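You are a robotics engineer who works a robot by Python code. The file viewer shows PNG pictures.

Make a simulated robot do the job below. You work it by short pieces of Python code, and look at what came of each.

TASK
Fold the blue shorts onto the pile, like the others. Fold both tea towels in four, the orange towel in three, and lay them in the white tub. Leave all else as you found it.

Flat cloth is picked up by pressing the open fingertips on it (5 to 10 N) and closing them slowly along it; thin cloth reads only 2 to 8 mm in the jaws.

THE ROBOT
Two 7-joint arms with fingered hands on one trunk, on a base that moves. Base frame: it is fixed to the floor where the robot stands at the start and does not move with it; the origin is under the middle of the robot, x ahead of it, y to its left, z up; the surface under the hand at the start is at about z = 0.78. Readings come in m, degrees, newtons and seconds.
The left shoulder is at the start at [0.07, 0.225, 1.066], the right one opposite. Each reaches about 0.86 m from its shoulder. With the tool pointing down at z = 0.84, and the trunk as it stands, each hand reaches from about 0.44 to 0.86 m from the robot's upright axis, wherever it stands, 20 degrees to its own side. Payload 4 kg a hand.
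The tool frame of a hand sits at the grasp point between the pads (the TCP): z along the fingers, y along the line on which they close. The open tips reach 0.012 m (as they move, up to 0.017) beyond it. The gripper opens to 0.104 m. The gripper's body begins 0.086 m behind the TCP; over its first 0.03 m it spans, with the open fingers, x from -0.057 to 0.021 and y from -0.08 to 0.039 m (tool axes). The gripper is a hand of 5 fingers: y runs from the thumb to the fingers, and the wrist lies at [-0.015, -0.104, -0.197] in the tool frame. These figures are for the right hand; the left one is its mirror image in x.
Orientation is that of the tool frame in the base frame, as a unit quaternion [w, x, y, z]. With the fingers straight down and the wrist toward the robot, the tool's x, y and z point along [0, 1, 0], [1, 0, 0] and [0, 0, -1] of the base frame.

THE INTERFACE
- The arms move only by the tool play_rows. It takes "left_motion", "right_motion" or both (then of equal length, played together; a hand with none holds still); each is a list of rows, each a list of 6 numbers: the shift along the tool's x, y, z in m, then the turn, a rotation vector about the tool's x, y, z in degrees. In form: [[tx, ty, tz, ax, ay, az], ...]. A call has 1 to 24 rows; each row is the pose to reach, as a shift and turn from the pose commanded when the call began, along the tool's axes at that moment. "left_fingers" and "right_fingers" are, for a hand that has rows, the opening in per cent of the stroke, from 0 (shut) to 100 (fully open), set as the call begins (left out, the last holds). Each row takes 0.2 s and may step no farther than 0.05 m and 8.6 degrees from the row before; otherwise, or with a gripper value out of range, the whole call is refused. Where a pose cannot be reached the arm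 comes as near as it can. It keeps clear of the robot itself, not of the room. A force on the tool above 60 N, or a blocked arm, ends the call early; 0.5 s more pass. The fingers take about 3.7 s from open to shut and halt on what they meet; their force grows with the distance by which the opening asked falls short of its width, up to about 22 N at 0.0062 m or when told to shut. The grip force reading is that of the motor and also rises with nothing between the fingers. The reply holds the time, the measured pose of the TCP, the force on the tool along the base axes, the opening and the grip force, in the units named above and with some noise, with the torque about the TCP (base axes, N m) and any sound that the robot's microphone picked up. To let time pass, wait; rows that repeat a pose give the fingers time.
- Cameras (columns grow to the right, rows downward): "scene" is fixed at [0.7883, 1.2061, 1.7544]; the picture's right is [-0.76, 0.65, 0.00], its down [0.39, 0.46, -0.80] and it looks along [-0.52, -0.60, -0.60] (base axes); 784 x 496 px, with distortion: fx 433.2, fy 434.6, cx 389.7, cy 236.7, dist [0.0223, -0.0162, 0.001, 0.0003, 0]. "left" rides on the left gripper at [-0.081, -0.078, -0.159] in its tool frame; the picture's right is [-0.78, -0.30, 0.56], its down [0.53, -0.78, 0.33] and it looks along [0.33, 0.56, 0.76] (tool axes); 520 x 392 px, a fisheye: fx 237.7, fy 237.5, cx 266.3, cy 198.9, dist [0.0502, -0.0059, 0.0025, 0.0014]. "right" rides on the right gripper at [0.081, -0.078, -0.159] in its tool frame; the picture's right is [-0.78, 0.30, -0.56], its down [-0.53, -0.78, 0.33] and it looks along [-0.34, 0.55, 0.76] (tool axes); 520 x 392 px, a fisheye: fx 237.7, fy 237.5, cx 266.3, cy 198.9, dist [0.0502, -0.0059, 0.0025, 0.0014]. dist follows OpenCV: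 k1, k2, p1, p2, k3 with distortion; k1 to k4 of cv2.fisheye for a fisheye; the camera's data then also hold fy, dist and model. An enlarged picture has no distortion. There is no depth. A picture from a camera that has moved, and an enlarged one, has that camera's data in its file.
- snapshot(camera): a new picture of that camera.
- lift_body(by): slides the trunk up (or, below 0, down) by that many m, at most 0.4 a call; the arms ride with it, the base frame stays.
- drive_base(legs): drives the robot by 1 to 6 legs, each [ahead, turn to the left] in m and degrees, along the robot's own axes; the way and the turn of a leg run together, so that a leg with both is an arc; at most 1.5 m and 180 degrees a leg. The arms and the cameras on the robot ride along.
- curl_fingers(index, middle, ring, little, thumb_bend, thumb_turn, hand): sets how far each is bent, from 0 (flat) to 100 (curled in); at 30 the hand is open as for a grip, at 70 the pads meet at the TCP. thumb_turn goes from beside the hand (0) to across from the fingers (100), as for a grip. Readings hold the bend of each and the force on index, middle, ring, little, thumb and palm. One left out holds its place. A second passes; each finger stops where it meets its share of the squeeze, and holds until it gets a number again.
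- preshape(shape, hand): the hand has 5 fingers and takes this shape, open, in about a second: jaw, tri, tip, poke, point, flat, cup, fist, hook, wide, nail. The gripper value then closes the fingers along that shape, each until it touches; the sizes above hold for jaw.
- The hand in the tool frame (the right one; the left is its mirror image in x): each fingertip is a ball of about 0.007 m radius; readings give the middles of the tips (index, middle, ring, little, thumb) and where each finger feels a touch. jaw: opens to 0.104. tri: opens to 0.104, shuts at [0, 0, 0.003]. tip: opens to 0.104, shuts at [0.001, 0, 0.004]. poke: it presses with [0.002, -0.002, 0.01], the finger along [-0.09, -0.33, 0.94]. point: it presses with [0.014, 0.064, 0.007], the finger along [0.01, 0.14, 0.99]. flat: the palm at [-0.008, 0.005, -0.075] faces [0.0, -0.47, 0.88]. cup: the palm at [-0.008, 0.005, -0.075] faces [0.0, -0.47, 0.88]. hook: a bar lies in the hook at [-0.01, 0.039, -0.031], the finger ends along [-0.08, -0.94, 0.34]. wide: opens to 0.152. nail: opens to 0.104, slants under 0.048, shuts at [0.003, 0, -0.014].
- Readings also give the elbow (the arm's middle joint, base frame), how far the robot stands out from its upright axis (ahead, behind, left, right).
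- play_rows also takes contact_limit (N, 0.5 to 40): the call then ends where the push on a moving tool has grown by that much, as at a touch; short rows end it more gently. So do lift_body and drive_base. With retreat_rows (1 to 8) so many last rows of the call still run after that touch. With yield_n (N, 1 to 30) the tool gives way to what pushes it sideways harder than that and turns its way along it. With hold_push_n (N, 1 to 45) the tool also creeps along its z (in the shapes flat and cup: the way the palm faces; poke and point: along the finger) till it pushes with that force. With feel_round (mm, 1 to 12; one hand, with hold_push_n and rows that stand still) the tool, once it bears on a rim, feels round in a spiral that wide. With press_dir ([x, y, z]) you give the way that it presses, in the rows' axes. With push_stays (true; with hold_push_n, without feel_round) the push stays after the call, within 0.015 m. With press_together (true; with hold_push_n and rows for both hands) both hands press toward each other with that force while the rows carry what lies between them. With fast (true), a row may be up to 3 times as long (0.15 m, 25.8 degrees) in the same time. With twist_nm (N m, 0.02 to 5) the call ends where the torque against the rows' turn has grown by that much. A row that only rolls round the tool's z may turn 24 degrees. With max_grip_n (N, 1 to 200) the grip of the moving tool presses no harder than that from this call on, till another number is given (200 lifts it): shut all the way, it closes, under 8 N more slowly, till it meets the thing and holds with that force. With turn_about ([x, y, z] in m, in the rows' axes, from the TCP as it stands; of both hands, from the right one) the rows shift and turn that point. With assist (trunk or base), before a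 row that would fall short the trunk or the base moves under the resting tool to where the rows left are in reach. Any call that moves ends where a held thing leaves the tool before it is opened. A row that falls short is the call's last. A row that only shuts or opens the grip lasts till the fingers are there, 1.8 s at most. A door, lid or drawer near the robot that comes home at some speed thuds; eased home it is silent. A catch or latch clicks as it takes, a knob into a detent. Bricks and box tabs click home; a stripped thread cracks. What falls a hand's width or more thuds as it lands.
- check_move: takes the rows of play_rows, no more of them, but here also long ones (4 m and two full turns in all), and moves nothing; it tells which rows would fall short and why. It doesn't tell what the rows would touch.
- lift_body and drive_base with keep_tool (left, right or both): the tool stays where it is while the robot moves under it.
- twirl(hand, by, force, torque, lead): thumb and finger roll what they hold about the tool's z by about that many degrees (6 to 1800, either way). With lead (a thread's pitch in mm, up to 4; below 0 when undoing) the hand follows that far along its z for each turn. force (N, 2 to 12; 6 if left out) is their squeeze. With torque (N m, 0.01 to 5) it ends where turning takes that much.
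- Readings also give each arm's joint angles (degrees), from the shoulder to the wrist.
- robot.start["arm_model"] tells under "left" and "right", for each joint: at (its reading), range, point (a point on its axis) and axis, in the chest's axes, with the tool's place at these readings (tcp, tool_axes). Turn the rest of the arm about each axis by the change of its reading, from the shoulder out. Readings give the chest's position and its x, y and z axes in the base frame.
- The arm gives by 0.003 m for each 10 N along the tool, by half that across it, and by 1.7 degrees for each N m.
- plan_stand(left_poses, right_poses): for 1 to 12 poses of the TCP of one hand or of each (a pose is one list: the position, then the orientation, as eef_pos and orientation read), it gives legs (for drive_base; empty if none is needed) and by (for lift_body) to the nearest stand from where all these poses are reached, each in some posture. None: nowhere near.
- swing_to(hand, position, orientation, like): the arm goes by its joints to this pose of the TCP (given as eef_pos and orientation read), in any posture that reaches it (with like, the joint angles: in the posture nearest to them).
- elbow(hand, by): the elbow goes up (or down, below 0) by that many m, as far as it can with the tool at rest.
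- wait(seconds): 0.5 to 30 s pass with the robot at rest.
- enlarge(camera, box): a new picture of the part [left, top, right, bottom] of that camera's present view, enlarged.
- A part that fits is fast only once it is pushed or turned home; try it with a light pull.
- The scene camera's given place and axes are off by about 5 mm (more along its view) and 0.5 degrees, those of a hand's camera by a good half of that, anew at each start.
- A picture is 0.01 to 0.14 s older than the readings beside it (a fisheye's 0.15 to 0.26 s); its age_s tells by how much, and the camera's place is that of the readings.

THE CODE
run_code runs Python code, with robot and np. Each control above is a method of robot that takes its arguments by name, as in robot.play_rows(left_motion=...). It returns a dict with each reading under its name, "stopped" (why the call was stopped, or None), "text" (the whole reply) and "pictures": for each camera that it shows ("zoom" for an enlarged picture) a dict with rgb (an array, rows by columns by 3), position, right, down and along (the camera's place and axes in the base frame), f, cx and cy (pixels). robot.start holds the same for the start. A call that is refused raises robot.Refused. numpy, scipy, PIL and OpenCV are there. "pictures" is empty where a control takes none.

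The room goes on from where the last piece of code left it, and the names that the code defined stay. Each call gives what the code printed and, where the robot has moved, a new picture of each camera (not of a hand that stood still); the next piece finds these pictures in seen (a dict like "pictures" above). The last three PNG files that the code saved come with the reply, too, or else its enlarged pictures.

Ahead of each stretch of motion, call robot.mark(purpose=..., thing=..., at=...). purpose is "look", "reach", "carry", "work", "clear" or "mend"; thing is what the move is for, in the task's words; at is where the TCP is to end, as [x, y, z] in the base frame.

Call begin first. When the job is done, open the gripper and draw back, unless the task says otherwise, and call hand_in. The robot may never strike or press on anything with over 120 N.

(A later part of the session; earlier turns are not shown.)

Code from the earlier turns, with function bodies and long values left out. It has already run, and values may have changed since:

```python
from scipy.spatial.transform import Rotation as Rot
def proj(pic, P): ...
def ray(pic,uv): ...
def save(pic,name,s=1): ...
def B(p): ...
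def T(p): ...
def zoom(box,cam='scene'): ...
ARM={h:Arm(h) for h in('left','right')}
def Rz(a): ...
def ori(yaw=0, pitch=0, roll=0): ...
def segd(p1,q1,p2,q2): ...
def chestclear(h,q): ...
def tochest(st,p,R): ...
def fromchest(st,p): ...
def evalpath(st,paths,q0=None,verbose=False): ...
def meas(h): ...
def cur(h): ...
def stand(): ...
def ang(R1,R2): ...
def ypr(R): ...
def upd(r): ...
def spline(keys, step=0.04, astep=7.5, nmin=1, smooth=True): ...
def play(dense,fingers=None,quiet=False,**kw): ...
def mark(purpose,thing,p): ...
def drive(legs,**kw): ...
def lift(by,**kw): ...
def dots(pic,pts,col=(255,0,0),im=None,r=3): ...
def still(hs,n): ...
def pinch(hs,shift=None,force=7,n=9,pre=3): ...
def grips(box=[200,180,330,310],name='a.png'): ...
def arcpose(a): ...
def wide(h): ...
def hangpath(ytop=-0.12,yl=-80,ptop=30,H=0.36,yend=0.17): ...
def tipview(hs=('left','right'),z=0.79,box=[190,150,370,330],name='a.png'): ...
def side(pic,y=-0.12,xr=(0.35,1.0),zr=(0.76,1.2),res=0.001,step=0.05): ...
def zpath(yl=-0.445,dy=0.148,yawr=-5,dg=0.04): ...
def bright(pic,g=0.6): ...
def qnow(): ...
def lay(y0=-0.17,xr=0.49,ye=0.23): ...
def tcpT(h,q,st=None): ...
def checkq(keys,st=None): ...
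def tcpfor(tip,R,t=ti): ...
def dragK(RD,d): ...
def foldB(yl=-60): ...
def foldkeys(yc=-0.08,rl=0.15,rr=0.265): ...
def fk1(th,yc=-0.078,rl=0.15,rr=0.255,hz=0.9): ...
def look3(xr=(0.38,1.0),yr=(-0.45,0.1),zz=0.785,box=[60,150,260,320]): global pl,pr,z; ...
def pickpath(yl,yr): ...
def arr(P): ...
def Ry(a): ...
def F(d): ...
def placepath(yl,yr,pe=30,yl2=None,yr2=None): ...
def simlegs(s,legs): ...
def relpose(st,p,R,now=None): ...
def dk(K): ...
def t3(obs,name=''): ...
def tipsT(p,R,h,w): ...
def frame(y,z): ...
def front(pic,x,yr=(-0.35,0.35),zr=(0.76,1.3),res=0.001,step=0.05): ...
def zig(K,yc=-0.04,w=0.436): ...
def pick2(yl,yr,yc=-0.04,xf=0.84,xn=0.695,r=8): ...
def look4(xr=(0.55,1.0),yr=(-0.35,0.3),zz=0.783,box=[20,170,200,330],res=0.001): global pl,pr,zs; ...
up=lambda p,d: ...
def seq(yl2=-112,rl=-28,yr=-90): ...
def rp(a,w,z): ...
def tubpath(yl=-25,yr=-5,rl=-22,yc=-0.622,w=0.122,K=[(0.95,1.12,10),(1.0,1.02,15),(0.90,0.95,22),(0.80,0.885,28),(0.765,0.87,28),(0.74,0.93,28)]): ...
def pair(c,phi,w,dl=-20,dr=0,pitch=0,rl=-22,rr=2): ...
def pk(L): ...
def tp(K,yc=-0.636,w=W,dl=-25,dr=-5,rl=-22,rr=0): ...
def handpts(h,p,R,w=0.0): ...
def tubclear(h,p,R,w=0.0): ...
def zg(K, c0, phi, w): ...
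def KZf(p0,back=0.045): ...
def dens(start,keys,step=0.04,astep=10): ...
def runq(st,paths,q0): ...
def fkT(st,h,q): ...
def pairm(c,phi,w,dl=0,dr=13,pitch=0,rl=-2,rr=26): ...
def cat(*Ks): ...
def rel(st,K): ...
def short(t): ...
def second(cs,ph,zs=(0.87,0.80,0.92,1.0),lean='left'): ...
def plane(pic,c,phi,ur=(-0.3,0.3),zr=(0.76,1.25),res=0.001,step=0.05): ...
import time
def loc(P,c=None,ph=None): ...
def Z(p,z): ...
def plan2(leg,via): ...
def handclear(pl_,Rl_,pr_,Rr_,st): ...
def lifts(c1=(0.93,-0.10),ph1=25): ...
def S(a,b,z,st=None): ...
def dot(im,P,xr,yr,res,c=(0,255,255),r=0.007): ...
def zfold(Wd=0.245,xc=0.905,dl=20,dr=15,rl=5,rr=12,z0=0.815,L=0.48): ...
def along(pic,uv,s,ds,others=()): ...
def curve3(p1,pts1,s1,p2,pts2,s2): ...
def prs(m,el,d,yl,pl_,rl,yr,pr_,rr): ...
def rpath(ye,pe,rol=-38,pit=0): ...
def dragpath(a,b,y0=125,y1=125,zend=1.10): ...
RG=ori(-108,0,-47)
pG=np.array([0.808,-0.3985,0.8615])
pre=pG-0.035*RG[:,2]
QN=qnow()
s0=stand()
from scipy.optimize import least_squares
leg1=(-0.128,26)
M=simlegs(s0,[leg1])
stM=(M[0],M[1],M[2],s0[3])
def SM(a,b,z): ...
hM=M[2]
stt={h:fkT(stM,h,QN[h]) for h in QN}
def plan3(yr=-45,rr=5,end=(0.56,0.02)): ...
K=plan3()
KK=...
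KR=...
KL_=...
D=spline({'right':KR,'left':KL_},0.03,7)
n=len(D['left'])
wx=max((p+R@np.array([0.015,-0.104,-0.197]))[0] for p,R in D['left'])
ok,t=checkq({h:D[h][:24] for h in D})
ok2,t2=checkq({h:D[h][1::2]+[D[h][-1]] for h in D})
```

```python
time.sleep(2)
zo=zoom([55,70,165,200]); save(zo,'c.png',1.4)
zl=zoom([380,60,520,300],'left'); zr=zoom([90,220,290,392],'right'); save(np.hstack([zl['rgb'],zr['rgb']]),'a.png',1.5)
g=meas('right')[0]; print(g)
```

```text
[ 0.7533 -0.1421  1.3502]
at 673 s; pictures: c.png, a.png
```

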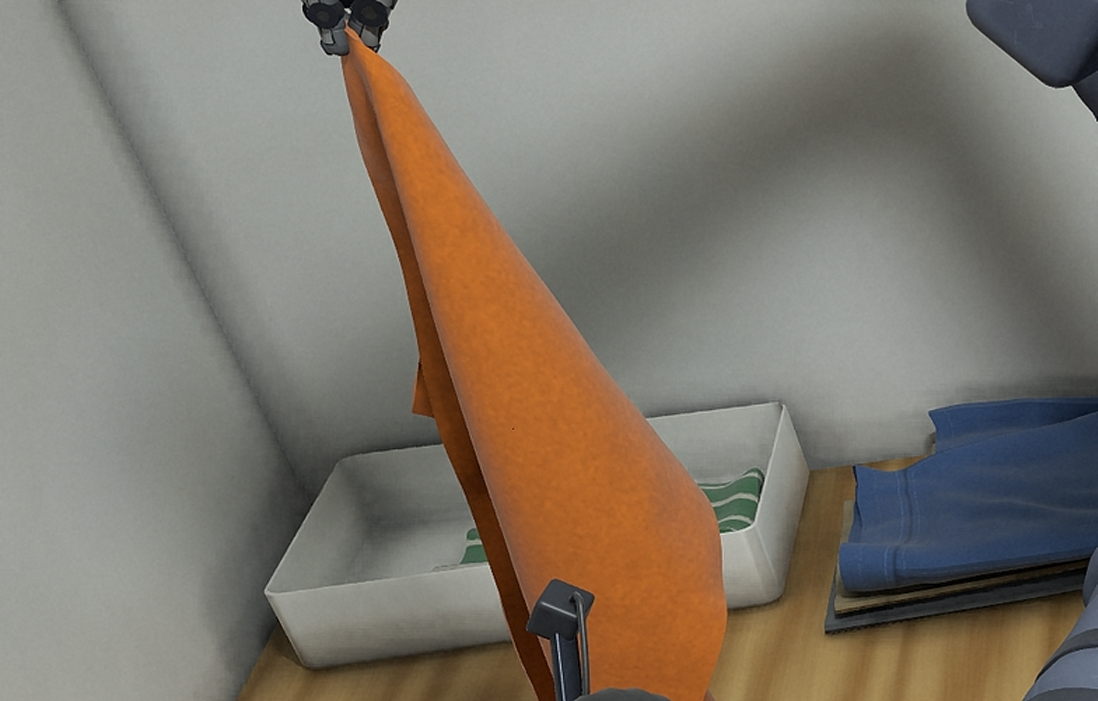

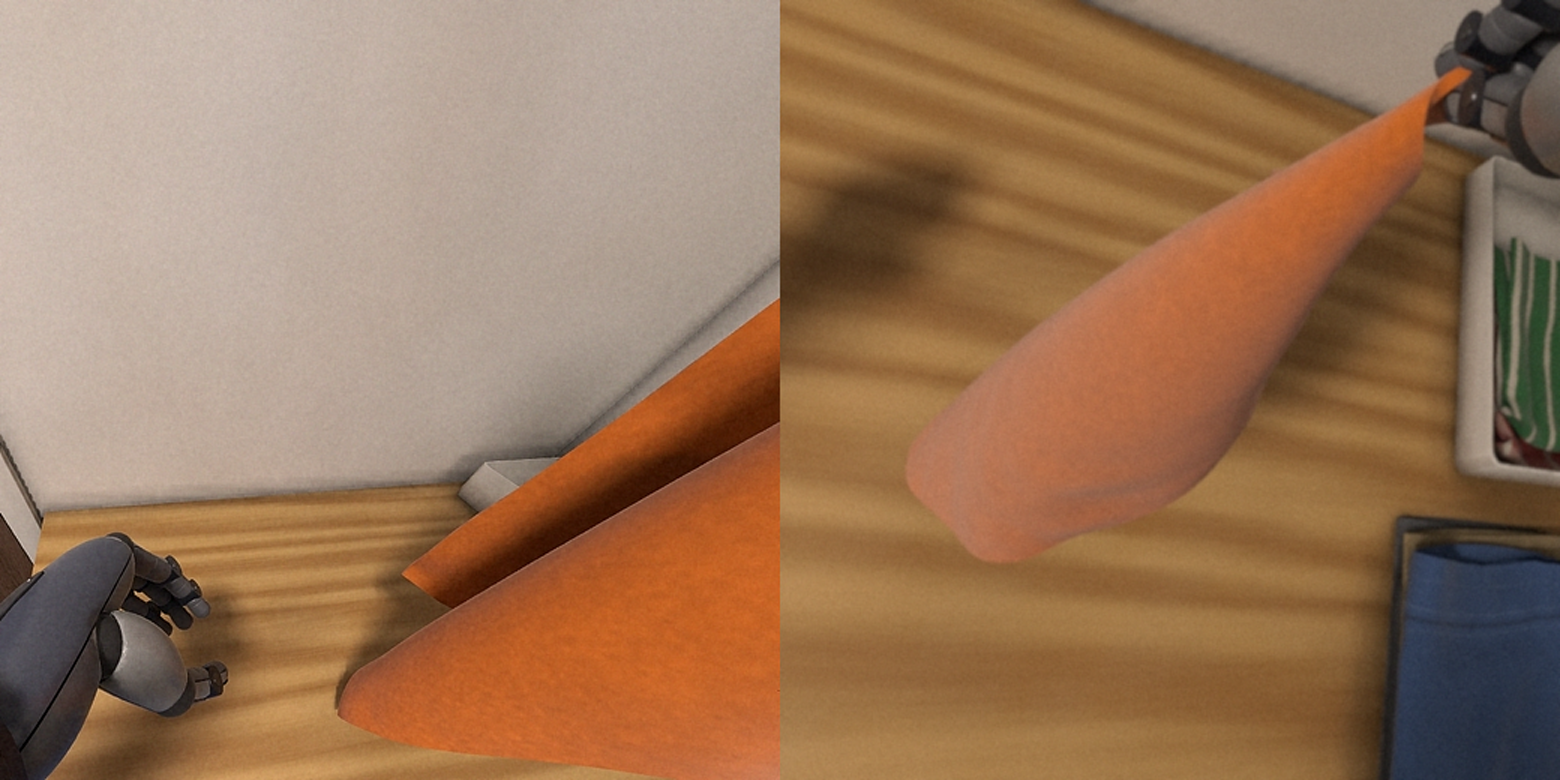

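```python
def ondist(pic,uv,s,g,dist):
    d=ray(pic,(uv[0]/s,uv[1]/s)); d/=np.linalg.norm(d); o=T(pic['position']); dd=T(d); b=(o-g)@dd; disc=b*b-((o-g)@(o-g)-dist**2)
    return [(o+dd*(-b+sg*np.sqrt(max(disc,0)))).round(3) for sg in (-1,1)],round(disc,4)
for dist in (0.24,0.25,0.26): print('O1',dist,ondist(zo,(413,413),1.4,g,dist))
for dist in (0.45,0.47,0.49): print('O3',dist,ondist(zl,(403,573),1.5,g,dist))
for dist in (0.52,0.55): print('tip',dist,ondist(zl,(338,712),1.5,g,dist))
for uv,dist in (((1420,175),0.05),((1300,340),0.15),((1200,480),0.24),((1100,530),0.27),((1000,562),0.30),((908,465),0.33)): print(uv,ondist(zr,(uv[0]-780,uv[1]),1.5,g,dist))
print(T(zr['position']))
save(zoom([200,210,290,300],'right'),'a.png',1.4); save(zoom([62,72,92,102]),'c.png',1.2)
```

```text
O1 0.24 ([array([0.736, 0.051, 1.209]), array([ 0.811, -0.173,  1.119])], np.float64(0.0159))
O1 0.25 ([array([0.73 , 0.067, 1.215]), array([ 0.816, -0.189,  1.113])], np.float64(0.0208))
O1 0.26 ([array([0.725, 0.082, 1.221]), array([ 0.821, -0.203,  1.107])], np.float64(0.0259))
O3 0.45 ([array([0.624, 0.271, 1.225]), array([ 0.825, -0.121,  0.906])], np.float64(0.0738))
O3 0.47 ([array([0.613, 0.294, 1.244]), array([ 0.837, -0.144,  0.888])], np.float64(0.0922))
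O3 0.49 ([array([0.601, 0.315, 1.261]), array([ 0.848, -0.166,  0.87 ])], np.float64(0.1114))
tip 0.52 ([array([0.657, 0.35 , 1.488]), array([ 0.723, -0.025,  0.845])], np.float64(0.1397))
tip 0.55 ([array([0.654, 0.371, 1.523]), array([ 0.727, -0.045,  0.809])], np.float64(0.1718))
(1420, 175) ([array([ 0.711, -0.117,  1.362]), array([ 0.748, -0.152,  1.302])], np.float64(0.0015))
(1300, 340) ([array([ 0.653, -0.068,  1.434]), array([ 0.716, -0.156,  1.206])], np.float64(0.0159))
(1200, 480) ([array([ 0.636, -0.035,  1.53 ]), array([ 0.678, -0.154,  1.123])], np.float64(0.0455))
(1100, 530) ([array([ 0.636, -0.033,  1.568]), array([ 0.661, -0.125,  1.097])], np.float64(0.0576))
(1000, 562) ([array([ 0.637, -0.036,  1.606]), array([ 0.652, -0.095,  1.072])], np.float64(0.0722))
(908, 465) ([array([ 0.625, -0.051,  1.641]), array([ 0.683, -0.046,  1.042])], np.float64(0.0903))
[ 0.6408 -0.0499  1.4806]
at 676 s; pictures: a.png, c.png
```

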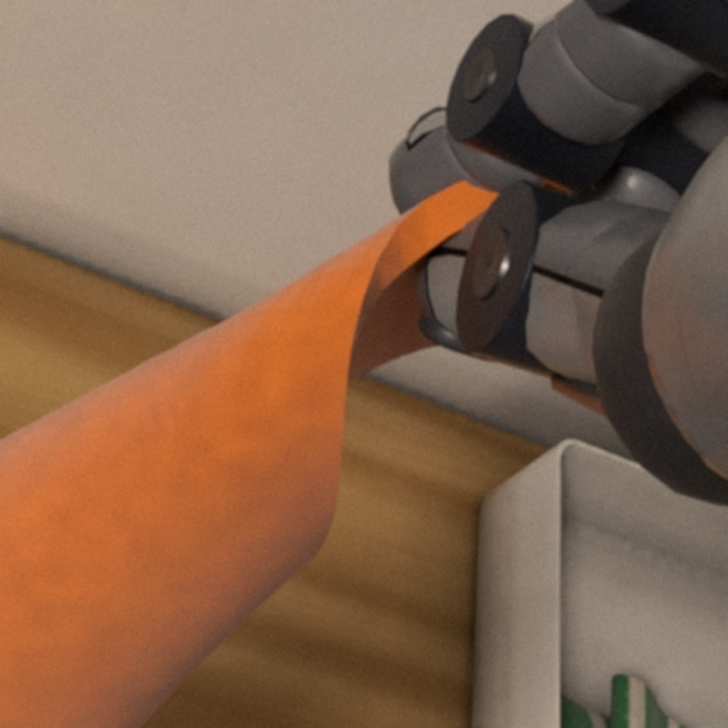

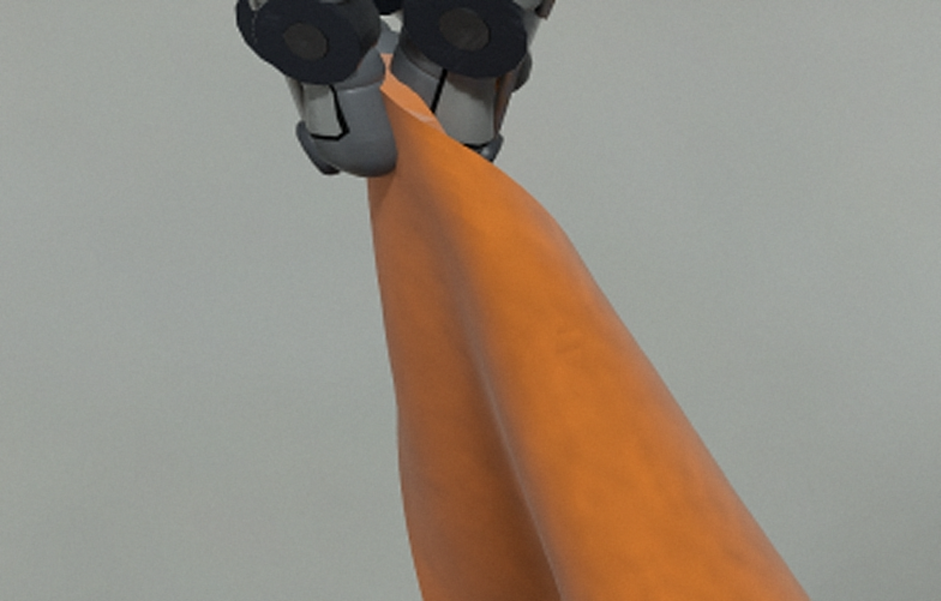

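```python
QN=qnow(); s0=stand(); hh=s0[2]
AR=ARM['right']
def alt(q): 
    q=q.copy(); q[4]-=180; q[5]*=-1; q[6]+=180; return q
for dz in (0.0,0.15,0.25):
    st=(s0[0],s0[1],hh,s0[3]+dz)
    q0,e0=AR.ik(*tochest(st,*meas('right')),QN['right'],200,mid=0.05)
    for pe,ye,pit,rol in [((0.50,-0.04,1.35),115,-10,-10),((0.52,-0.06,1.35),115,0,-25)]:
        P=S(*pe); R=ori(hh+ye,pit,rol)
        Dn=dens({'right':meas('right')},{'right':[(P,R)]}); qn=runq(st,Dn,{'right':q0})['right']
        qa,e=AR.ik(*tochest(st,P,R),alt(qn),200,mid=0.0)
        path=np.array([fkT(st,'right',q0+(qa-q0)*t_)[0] for t_ in np.linspace(0,1,21)])
        dev=max(segd(p,p+1e-6,path[0],path[-1]) for p in path)
        # spin on
        Ks={'right':[(P,ori(hh+y,-20 if y<330 else 0,0)) for y in (160,220,280,340,365)]}
        Ds=dens({'right':(P,R)},Ks); ev=F(evalpath(st,Ds,q0={'right':qa}))
        print(dz,pe,q0.round(0),qa.round(0),round(e,4),'dev',round(dev,3),ev['err'],ev['margin'],runq(st,Ds,{'right':qa})['right'].round(0))
```

```text
0.0 (0.5, -0.04, 1.35) [149.  21. -96.  87.  94. -87.  69.] [134.   3. -87.  29. -42. 114. 110.] 0.0001 dev 0.328 0.0199 1.0 [ 140.   15.  -86.   67.  -80.   99. -131.]
0.0 (0.52, -0.06, 1.35) [149.  21. -96.  87.  94. -87.  69.] [118.  15. -49.  51. -68. 106. 117.] 0.0001 dev 0.34 0.0136 1.0 [ 138.   17.  -86.   64.  -81.   99. -135.]
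0.15 (0.5, -0.04, 1.35) [ 143.   26. -104.  112.   83.  -78.   91.] [107.  20. -63.  73. -65. 102. 128.] 0.0001 dev 0.317 0.0002 1.0 [ 129.   26.  -90.   97.  -87.   88. -113.]
0.15 (0.52, -0.06, 1.35) [ 143.   26. -104.  112.   83.  -78.   91.] [ 98.  29. -54.  84. -67.  90. 122.] 0.0001 dev 0.3 0.0002 1.0 [ 128.   28.  -90.   95.  -88.   88. -117.]
0.25 (0.5, -0.04, 1.35) [ 137.   25. -112.  123.   70.  -75.  107.] [ 97.  25. -66.  87. -69.  92. 129.] 0.0001 dev 0.297 0.0002 5.0 [ 122.   29.  -95.  110.  -96.   81. -103.]
0.25 (0.52, -0.06, 1.35) [ 137.   25. -112.  123.   70.  -75.  107.] [ 88.  36. -58.  95. -71.  80. 119.] 0.0001 dev 0.28 0.0002 4.0 [ 120.   31.  -95.  107.  -97.   81. -107.]
at 676 s; pictures: none, as the robot has not moved
```

```python
def torows(h,poses,start=None):
    p0,R0=start or cur(h); out=[]; prev=np.zeros(3)
    for p,R in poses:
        v=np.degrees(Rot.from_matrix(R0.T@R).as_rotvec()); a=np.linalg.norm(v)
        if a>1e-6:
            w=v*(a-360)/a
            if np.linalg.norm(w-prev)<np.linalg.norm(v-prev): v=w
        prev=v; out.append([float(x) for x in np.r_[R0.T@(np.array(p)-p0),v]])
    return out
DZT=0.22; stH=(s0[0],s0[1],hh,s0[3]+DZT)
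q0,_=AR.ik(*tochest(stH,*meas('right')),QN['right'],200,mid=0.02)
Pe=S(0.52,-0.05,1.35); Re=ori(hh+115,-5,-20)
qn=runq(stH,dens({'right':meas('right')},{'right':[(Pe,Re)]}),{'right':q0})['right']; qa,e=AR.ik(*tochest(stH,Pe,Re),alt(qn),200,mid=0.0)
print(q0.round(0),qa.round(0))
path=[]; qq=q0.copy(); P0=meas('right')[0]
for t_ in np.linspace(0,1,41)[1:]:
    qi=q0+(qa-q0)*t_; Pt=P0+(Pe-P0)*t_+np.sin(np.pi*t_)*(Rz(hh)@np.array([0.07,0.03,0.02]))
    f=lambda x: np.r_[(fkT(stH,'right',np.r_[x,qi[4:]])[0]-Pt)*100,(x-qi[:4])*0.01]
    sol=least_squares(f,qq[:4],bounds=(AR.lo[:4]+4,AR.hi[:4]-4)); qq=np.r_[sol.x,qi[4:]]
    p,R=fkT(stH,'right',qq); path.append((p,R))
    if round(t_*40)%4==0: print(round(t_,2),qq.round(0),p.round(3),ypr(R),fromchest(stH,AR.fk(qq,True)[2][3]).round(2),round(chestclear('right',qq),3))
print(sum(ang(a[1],b[1]) for a,b in zip(path[:-1],path[1:])))
```

```text
[ 142.   24. -113.  120.   75.  -72.  103.] [ 95.  29. -61.  88. -70.  88. 123.]
0.1 [ 139.   34. -115.  123.   61.  -56.  105.] [ 0.778 -0.136  1.356] [-1.7 23.2 14.7] [ 0.49 -0.48  1.55] 0.109
0.2 [ 131.   42. -114.  122.   46.  -40.  107.] [ 0.8   -0.13   1.362] [ 3.9 28.7 25.8] [ 0.49 -0.51  1.51] 0.128
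0.3 [ 122.   47. -112.  118.   32.  -24.  109.] [ 0.818 -0.126  1.366] [10.9 35.6 32.2] [ 0.5  -0.53  1.47] 0.138
0.4 [ 114.   49. -108.  111.   17.   -8.  111.] [ 0.831 -0.123  1.369] [22.2 43.  31.2] [ 0.51 -0.54  1.44] 0.142
0.5 [ 108.   48. -102.  103.    3.    8.  113.] [ 0.837 -0.123  1.37 ] [40.  48.3 21.3] [ 0.52 -0.54  1.41] 0.142
0.6 [103.  46. -95.  95. -12.  24. 115.] [ 0.835 -0.125  1.369] [62.2 47.7  5.6] [ 0.53 -0.53  1.4 ] 0.139
0.7 [100.  43. -87.  89. -26.  40. 117.] [ 0.827 -0.13   1.366] [81.6 40.1 -8. ] [ 0.54 -0.52  1.39] 0.134
0.8 [ 98.  40. -78.  85. -41.  56. 119.] [ 0.814 -0.136  1.362] [ 95.   27.6 -15.7] [ 0.56 -0.51  1.39] 0.128
0.9 [ 97.  35. -69.  85. -55.  72. 121.] [ 0.796 -0.144  1.356] [103.9  12.3 -18.9] [ 0.58 -0.49  1.39] 0.12
1.0 [ 95.  29. -61.  88. -70.  88. 123.] [ 0.776 -0.153  1.35 ] [110.4  -5.  -20. ] [ 0.59 -0.46  1.38] 0.111
151.91713305266194
at 676 s; pictures: none, as the robot has not moved
```

```python
mark('reach','orange towel',(0.80,-0.10,1.12))
r=lift(DZT,keep_tool='right')
QN=qnow(); s0=stand(); hh=s0[2]
def flip(q0,Pe,Re,bulge=(0.07,0.03,0.02),j5mid=0.0):
    qn=runq(s0,dens({'right':meas('right')},{'right':[(Pe,Re)]}),{'right':q0})['right']; qa,e=AR.ik(*tochest(s0,Pe,Re),alt(qn),200,mid=0.0)
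    path=[]; qq=q0.copy(); P0=meas('right')[0]
    for t_ in np.linspace(0,1,21)[1:]:
        qi=q0+(qa-q0)*t_; qi[4]+=j5mid*np.sin(np.pi*t_); qi[6]-=j5mid*np.sin(np.pi*t_); Pt=P0+(Pe-P0)*t_+np.sin(np.pi*t_)*(Rz(hh)@np.array(bulge))
        f=lambda x: np.r_[(fkT(s0,'right',np.r_[x,qi[4:]])[0]-Pt)*100,(x-qi[:4])*0.01]
        sol=least_squares(f,qq[:4],bounds=(AR.lo[:4]+4,AR.hi[:4]-4)); qq=np.r_[sol.x,qi[4:]]
        path.append(fkT(s0,'right',qq))
    return path,qa
path,qa=flip(QN['right'],Pe,Re); print(qa.round(0))
test=[(Pe,ori(hh+y,-20,0)) for y in (165,215,260,300)]
print(checkq({'right':path+test}))
print('plain',checkq({'right':[(Pe,ori(hh+y,-10,-10)) for y in (30,70,115)]+test}))
```

```text
left p [0.777  0.1049 1.1556] ypr [  6.   -0.1 -38.4] F [ 1.1 -0.1 -2.9] w 0.0299 gf 0.1 ff [0.0, 0.1, 0.0, 0.0, 0.1, 0.0] q [74, 77, -82, 127, 57, -40, 87] elb [0.46 0.47 1.32]
right p [ 0.753  -0.1411  1.3496] ypr [-8.6 18.1  2.4] F [ 0.2 -1.5 -0.7] w 0.0 gf 22.5 ff [0.1, 0.1, 0.1, 0.1, 0.1, 0.0] q [144, 24, -114, 120, 76, -71, 103] elb [ 0.49 -0.42  1.59]
stand [ 0.261 -0.06  -4.629  1.347] t 679.8
[ 95.  30. -61.  88. -70.  88. 123.]
(True, '')
plain (False, 'right hand would fall short: row 6, 7 (row 6: joint 6, 7 at its end (1 is at the shoulder); short by 0.001 m and 36.0 degrees; another post')
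at 680 s; pictures: scene, left
```

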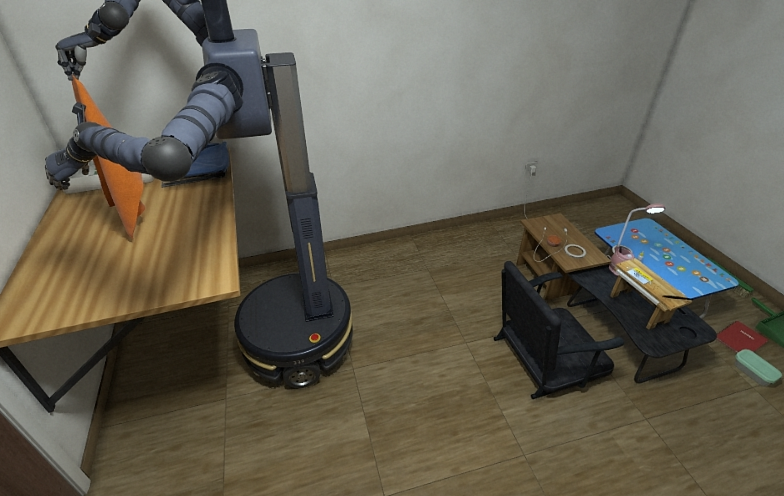

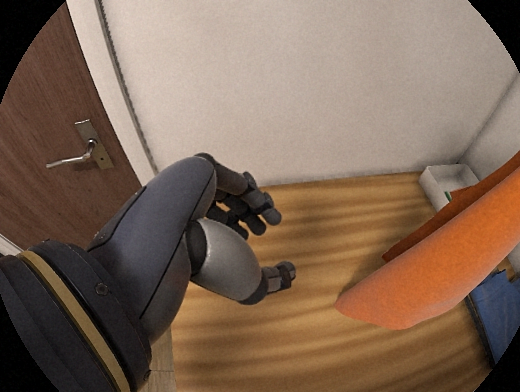

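```python
D=spline({'right':path},0.03,6.8); n=len(D['right']); print(n)
ok,t=checkq({'right':D['right'][:24]}); print(ok,t)
if ok and n<=24:
    mark('work','orange towel',Pe)
    play(D); time.sleep(2)
    zo=zoom([40,60,180,250]); save(zo,'c.png',1.3)
    zl=zoom([300,100,520,340],'left'); zr=zoom([30,150,290,392],'right'); save(np.hstack([zl['rgb'],zr['rgb']]),'a.png',1.5)
```

```text
23
True 
left p [0.7776 0.1046 1.1562] ypr [  6.   -0.1 -38.4] F [ 1.7 -0.6 -2.8] w 0.0299 gf 0.1 ff [0.0, 0.0, 0.1, 0.1, 0.0, 0.1] q [74, 77, -82, 127, 57, -40, 87] elb [0.46 0.47 1.32]
right p [ 0.7757 -0.1539  1.3504] ypr [110.3  -5.1 -20.1] F [ 1.  -1.1 -0.2] w 0.0 gf 21.5 ff [0.0, 0.1, 0.1, 0.0, 0.0, 0.0] q [140, 26, -128, 88, -17, 59, 92] elb [ 0.51 -0.44  1.57]
stand [ 0.261 -0.061 -4.629  1.348] t 685.2
at 688 s; pictures: scene, right, c.png, a.png
```

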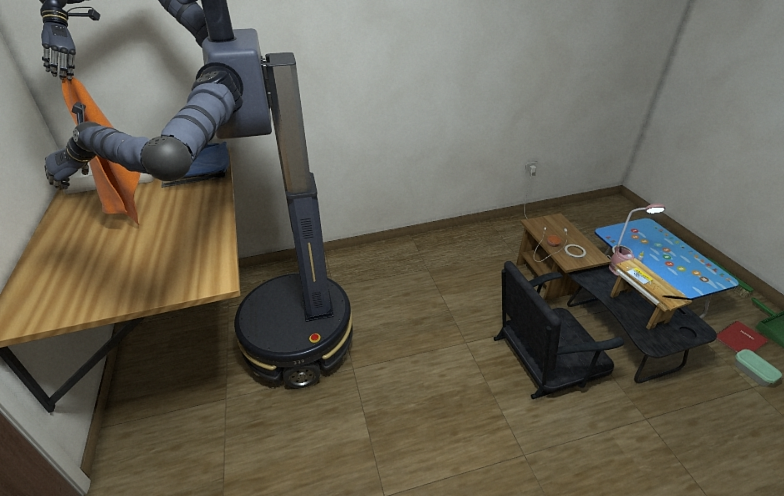

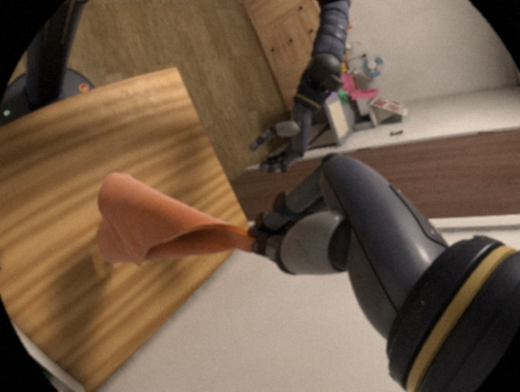

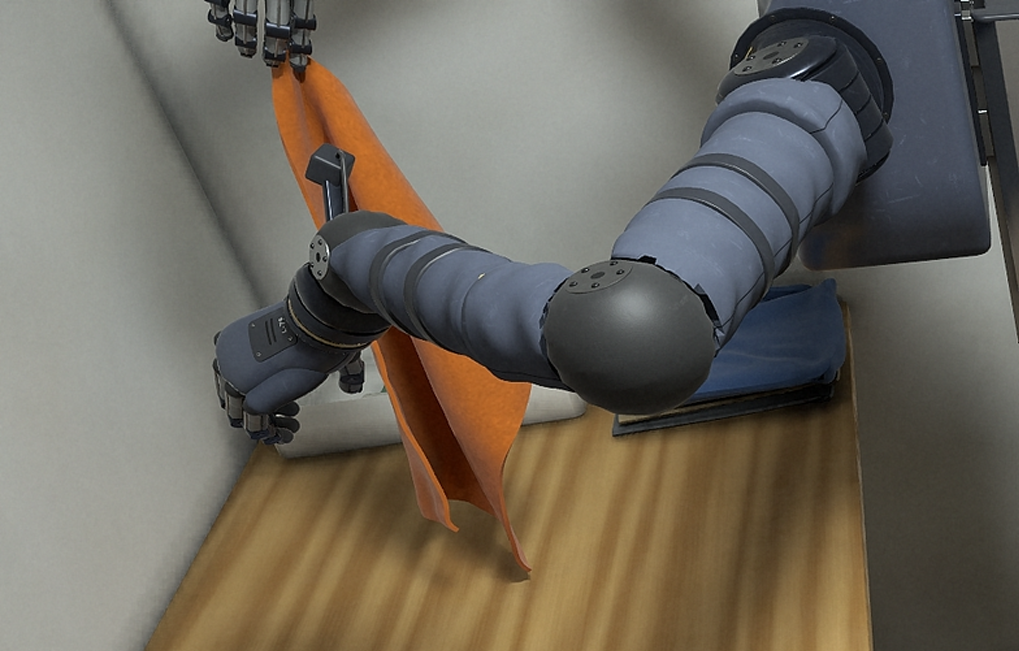

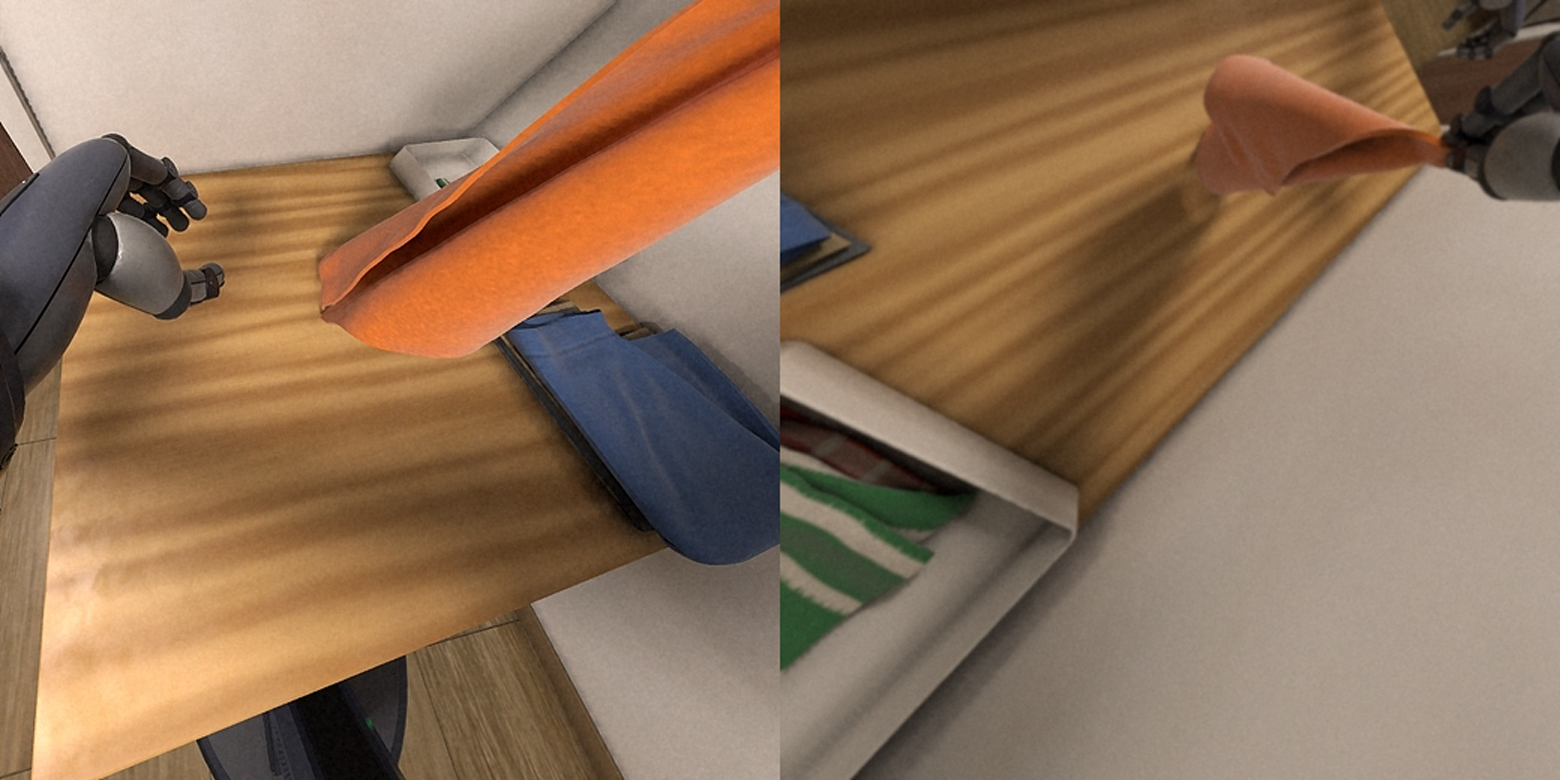

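```python
QN=qnow(); s0=stand(); hh=s0[2]
KR=[(S(0.46,-0.08,1.355),ori(hh+160,-10,-15)),(S(0.39,-0.12,1.355),ori(hh+205,-12,-10)),(S(0.35,-0.13,1.335),ori(hh+240,-12,-8)),(S(0.42,-0.09,1.265),ori(hh+245,-12,-8)),(S(0.555,-0.01,1.10),ori(hh+245,-12,-8))]
KL_=[(S(0.51,0.21,1.14),ori(hh+8,0,-39)),(S(0.53,0.21,1.10),ori(hh+5,0,-40)),(S(0.55,0.21,1.05),ori(hh+2,0,-41)),(S(0.57,0.20,1.0),ori(hh,0,-42)),(S(0.60,0.17,0.925),ori(hh-3,0,-44))]
D=spline({'right':KR,'left':KL_},0.028,7); n=len(D['left']); print(n,F(evalpath(s0,D)),runq(s0,D,QN))
KK=cat({h:D[h][1::2]+[D[h][-1]] for h in D},{'right':[KR[-1]]*2+[(S(0.53,-0.04,1.15),ori(hh+300,0,0)),(S(0.52,-0.12,1.25),ori(hh+350,15,10))],'left':[(S(0.61,0.05,0.86),ori(hh-5,0,-47)),(S(0.60,0.03,0.86),ori(hh-25,0,-47)),(S(0.57,0.08,1.0),ori(hh-15,5,-40)),(S(0.55,0.12,1.25),ori(hh-20,15,-15))]})
print(len(KK['left']),checkq(KK))
```

```text
30 {'err': 0.0002, 'arms': 0.176, 'chest': 0.051, 'margin': 1.0, 'elb_y': -0.47, 'elb_z': 1.11} {'left': array([ 27.3389,  35.9293, -37.0424,  75.2176,  82.2179, -36.7849,  10.0141]), 'right': array([  95.6431,   -1.8648, -108.8335,   54.8485,  -72.4488,  103.909 ,  -14.2803])}
20 (True, '')
at 691 s; pictures: scene
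```

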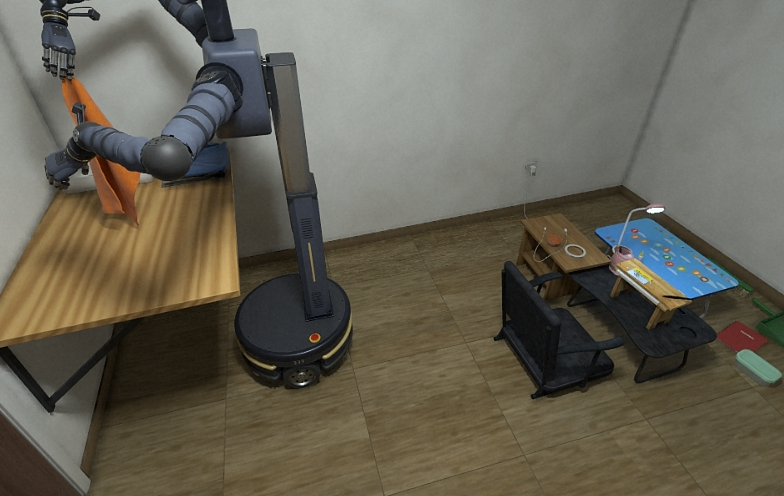

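```python
ok,t=checkq({h:D[h][:24] for h in D}); print(ok,t)
if ok:
    mark('work','orange towel',KR[-1][0])
    play(D); time.sleep(2)
    zo=zoom([40,120,190,290]); save(zo,'c.png',1.3)
    zl=zoom([270,120,470,320],'left'); zr=zoom([20,160,200,340],'right'); save(np.hstack([zl['rgb'],zr['rgb']]),'a.png',1.5)
```

```text
True 
left p [0.8737 0.0606 0.9252] ypr [ -7.6   0.  -44.3] F [ 1.6 -0.8 -1.7] w 0.0299 gf 0.0 ff [0.0, 0.1, 0.1, 0.0, 0.0, 0.1] q [48, 46, -76, 75, 113, -17, 4] elb [0.55 0.37 1.19]
right p [ 0.8152 -0.1159  1.1011] ypr [-119.7  -12.1   -8.1] F [-0.2 -0.9  0.7] w 0.0 gf 21.9 ff [0.0, 0.0, 0.0, 0.0, 0.0, 0.1] q [99, -3, -115, 54, -66, 101, -16] elb [ 0.64 -0.28  1.39]
stand [ 0.261 -0.06  -4.629  1.347] t 698.8
at 701 s; pictures: scene, right, left, c.png, a.png
```

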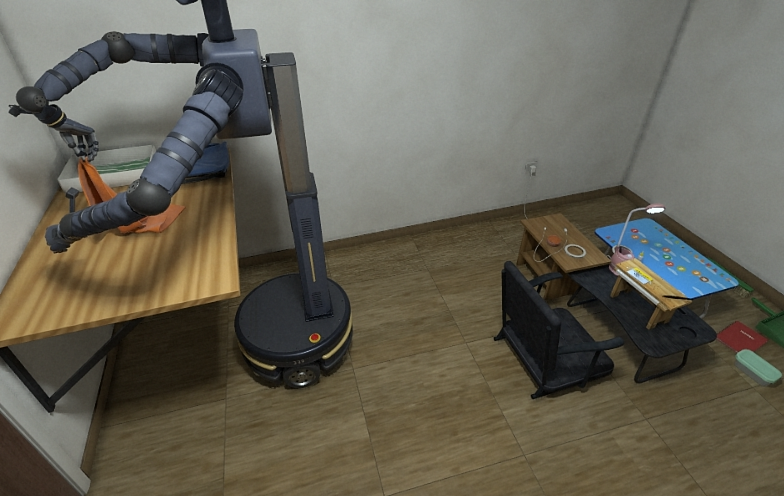

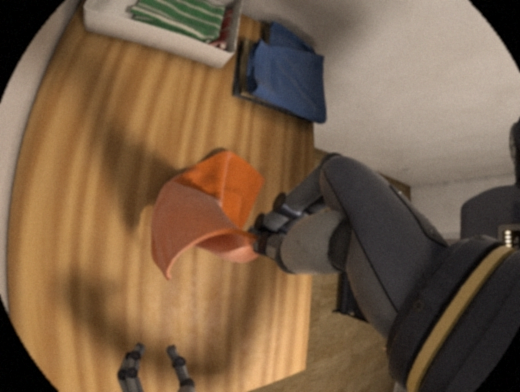

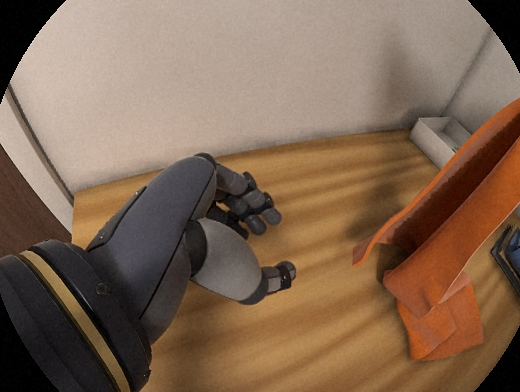

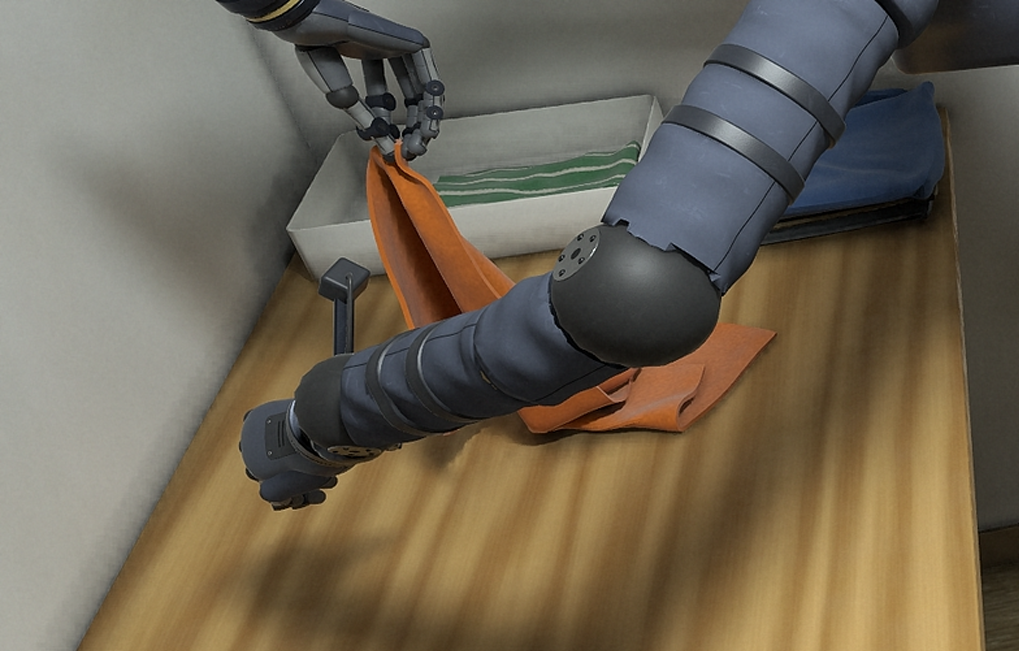

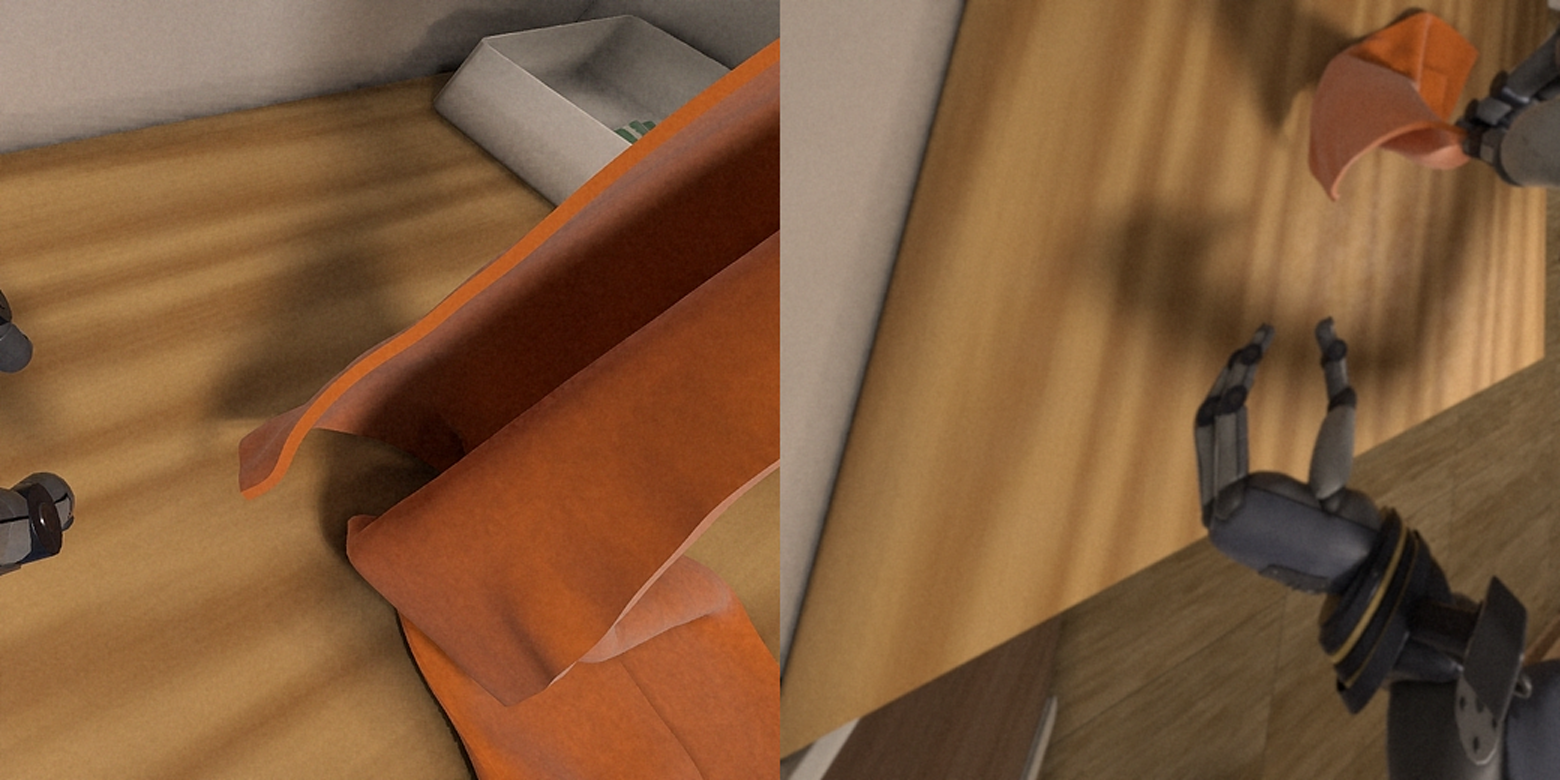

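```python
O1=t3([(zl,(244,497),1.5),(zr,(1334-780,201),1.5)],'O1')
print(np.linalg.norm(O1-meas('right')[0]),T(zl['position']).round(3),T(zr['position']).round(3))
print('H1'); _=curve3(zr,[(554,201),(553,187),(562,165),(585,146),(620,128),(660,120)],1.5,zl,[(280,468),(310,415),(370,358),(450,305)],1.5)
print('H2'); _=curve3(zr,[(554,201),(540,185),(530,165),(530,120),(535,85),(550,58)],1.5,zl,[(240,445),(275,418),(330,428),(400,450)],1.5)
```

```text
O1 [ 0.8352 -0.0362  0.8671] [0.0023 0.0023]
0.2479776878511272 [0.803 0.123 1.096] [ 0.927 -0.127  1.261]
H1
(280, 468) [ 0.837 -0.059  0.868] [0. 0.]
(310, 415) [ 0.845 -0.061  0.897] [0.0001 0.0001]
(370, 358) [ 0.848 -0.074  0.925] [0. 0.]
(450, 305) [ 0.847 -0.089  0.95 ] [0. 0.]
H2
(240, 445) [ 0.852 -0.053  0.863] [0. 0.]
(275, 418) [ 0.862 -0.097  0.839] [0. 0.]
(330, 428) [ 0.856 -0.165  0.792] [0.0001 0.0001]
(400, 450) [ 0.835 -0.209  0.778] [0.0036 0.0036]
at 701 s; pictures: none, as the robot has not moved
```

```python
QN=qnow()
RG=ori(10,0,-50); pG=np.array([0.846,-0.053,0.873]); pre=pG-0.045*RG[:,2]
D=spline({'left':[(pre,RG)]},0.025,6); ok,t=checkq(cat(D,{'left':[(pG,RG)]})); print(ok,t,pre)
zl1=zl
if ok:
    mark('reach','orange towel',pG)
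    play(D); time.sleep(0.5)
    zl=zoom([220,160,400,340],'left'); zr=zoom([110,220,210,320],'right'); save(np.hstack([zl['rgb'],zr['rgb']]),'a.png',1.5)
    print((proj(zl,B(O1))*1.5).round(0),(proj(zl,B(pG))*1.5).round(0),(proj(zr,B(pG))*1.5+[780,0]).round(0))
```

```text
True  [ 0.84   -0.0191  0.9019]
left p [ 0.8404 -0.0187  0.9023] ypr [ 10.2  -0.2 -50.1] F [ 2.2  1.1 -3.5] w 0.0299 gf 0.0 ff [0.1, 0.0, 0.0, 0.1, 0.1, 0.0] q [70, 36, -125, 88, 144, 31, 11] elb [0.62 0.32 1.24]
right p [ 0.8153 -0.1166  1.1005] ypr [-119.6  -12.1   -8. ] F [-0.2 -0.7  1.1] w 0.0 gf 21.7 ff [0.1, 0.0, 0.0, 0.1, 0.1, 0.1] q [99, -3, -116, 54, -66, 101, -16] elb [ 0.64 -0.28  1.39]
stand [ 0.261 -0.061 -4.627  1.347] t 702.3
[231. 395.] [290. 345.] [1262.  340.]
at 703 s; pictures: scene, left, a.png
```

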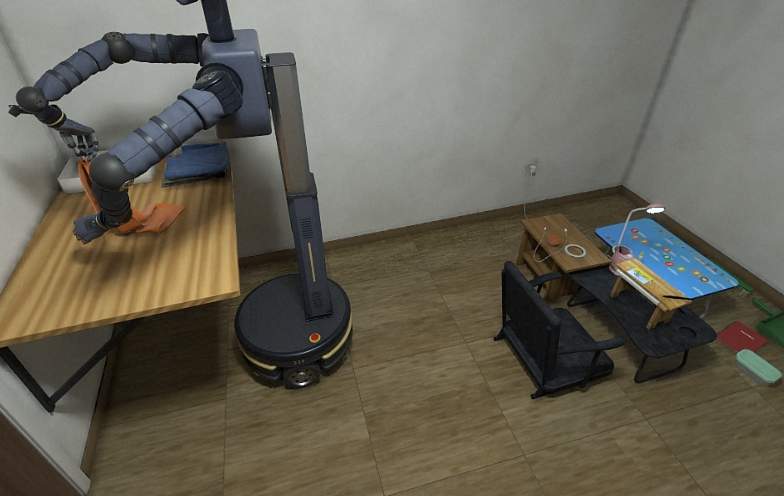

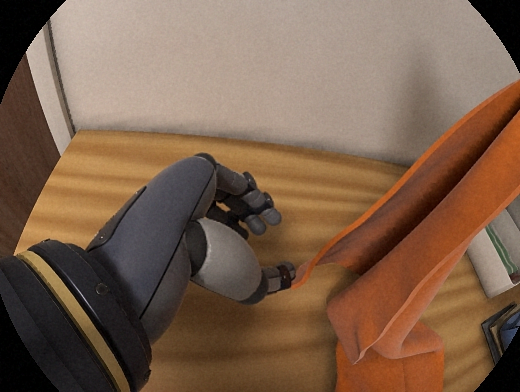

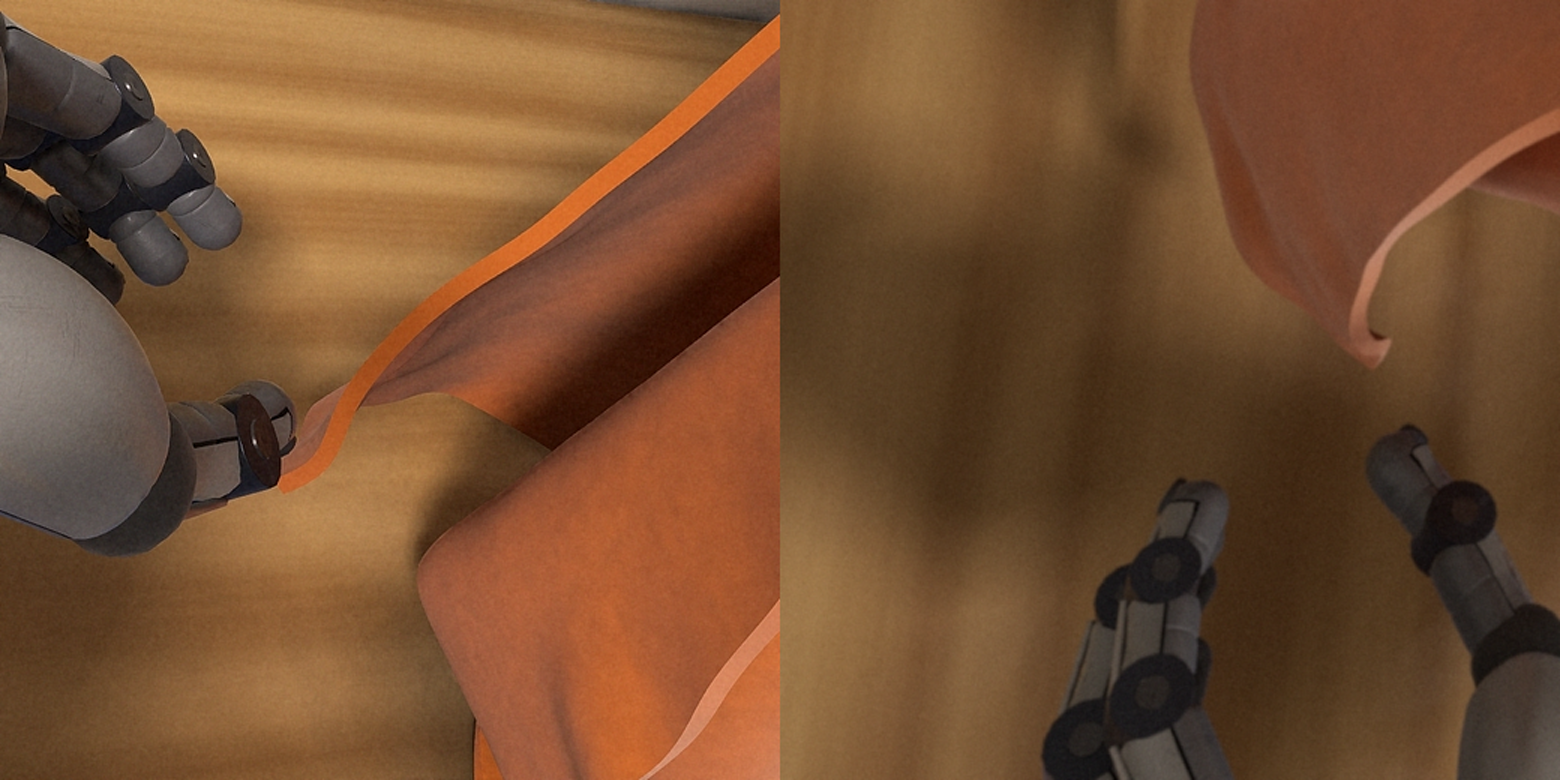

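```python
time.sleep(2)
zl=zoom([220,160,400,340],'left'); zr=zoom([110,220,210,320],'right'); save(np.hstack([zl['rgb'],zr['rgb']]),'a.png',1.5)
```

```text
at 704 s; pictures: a.png
```

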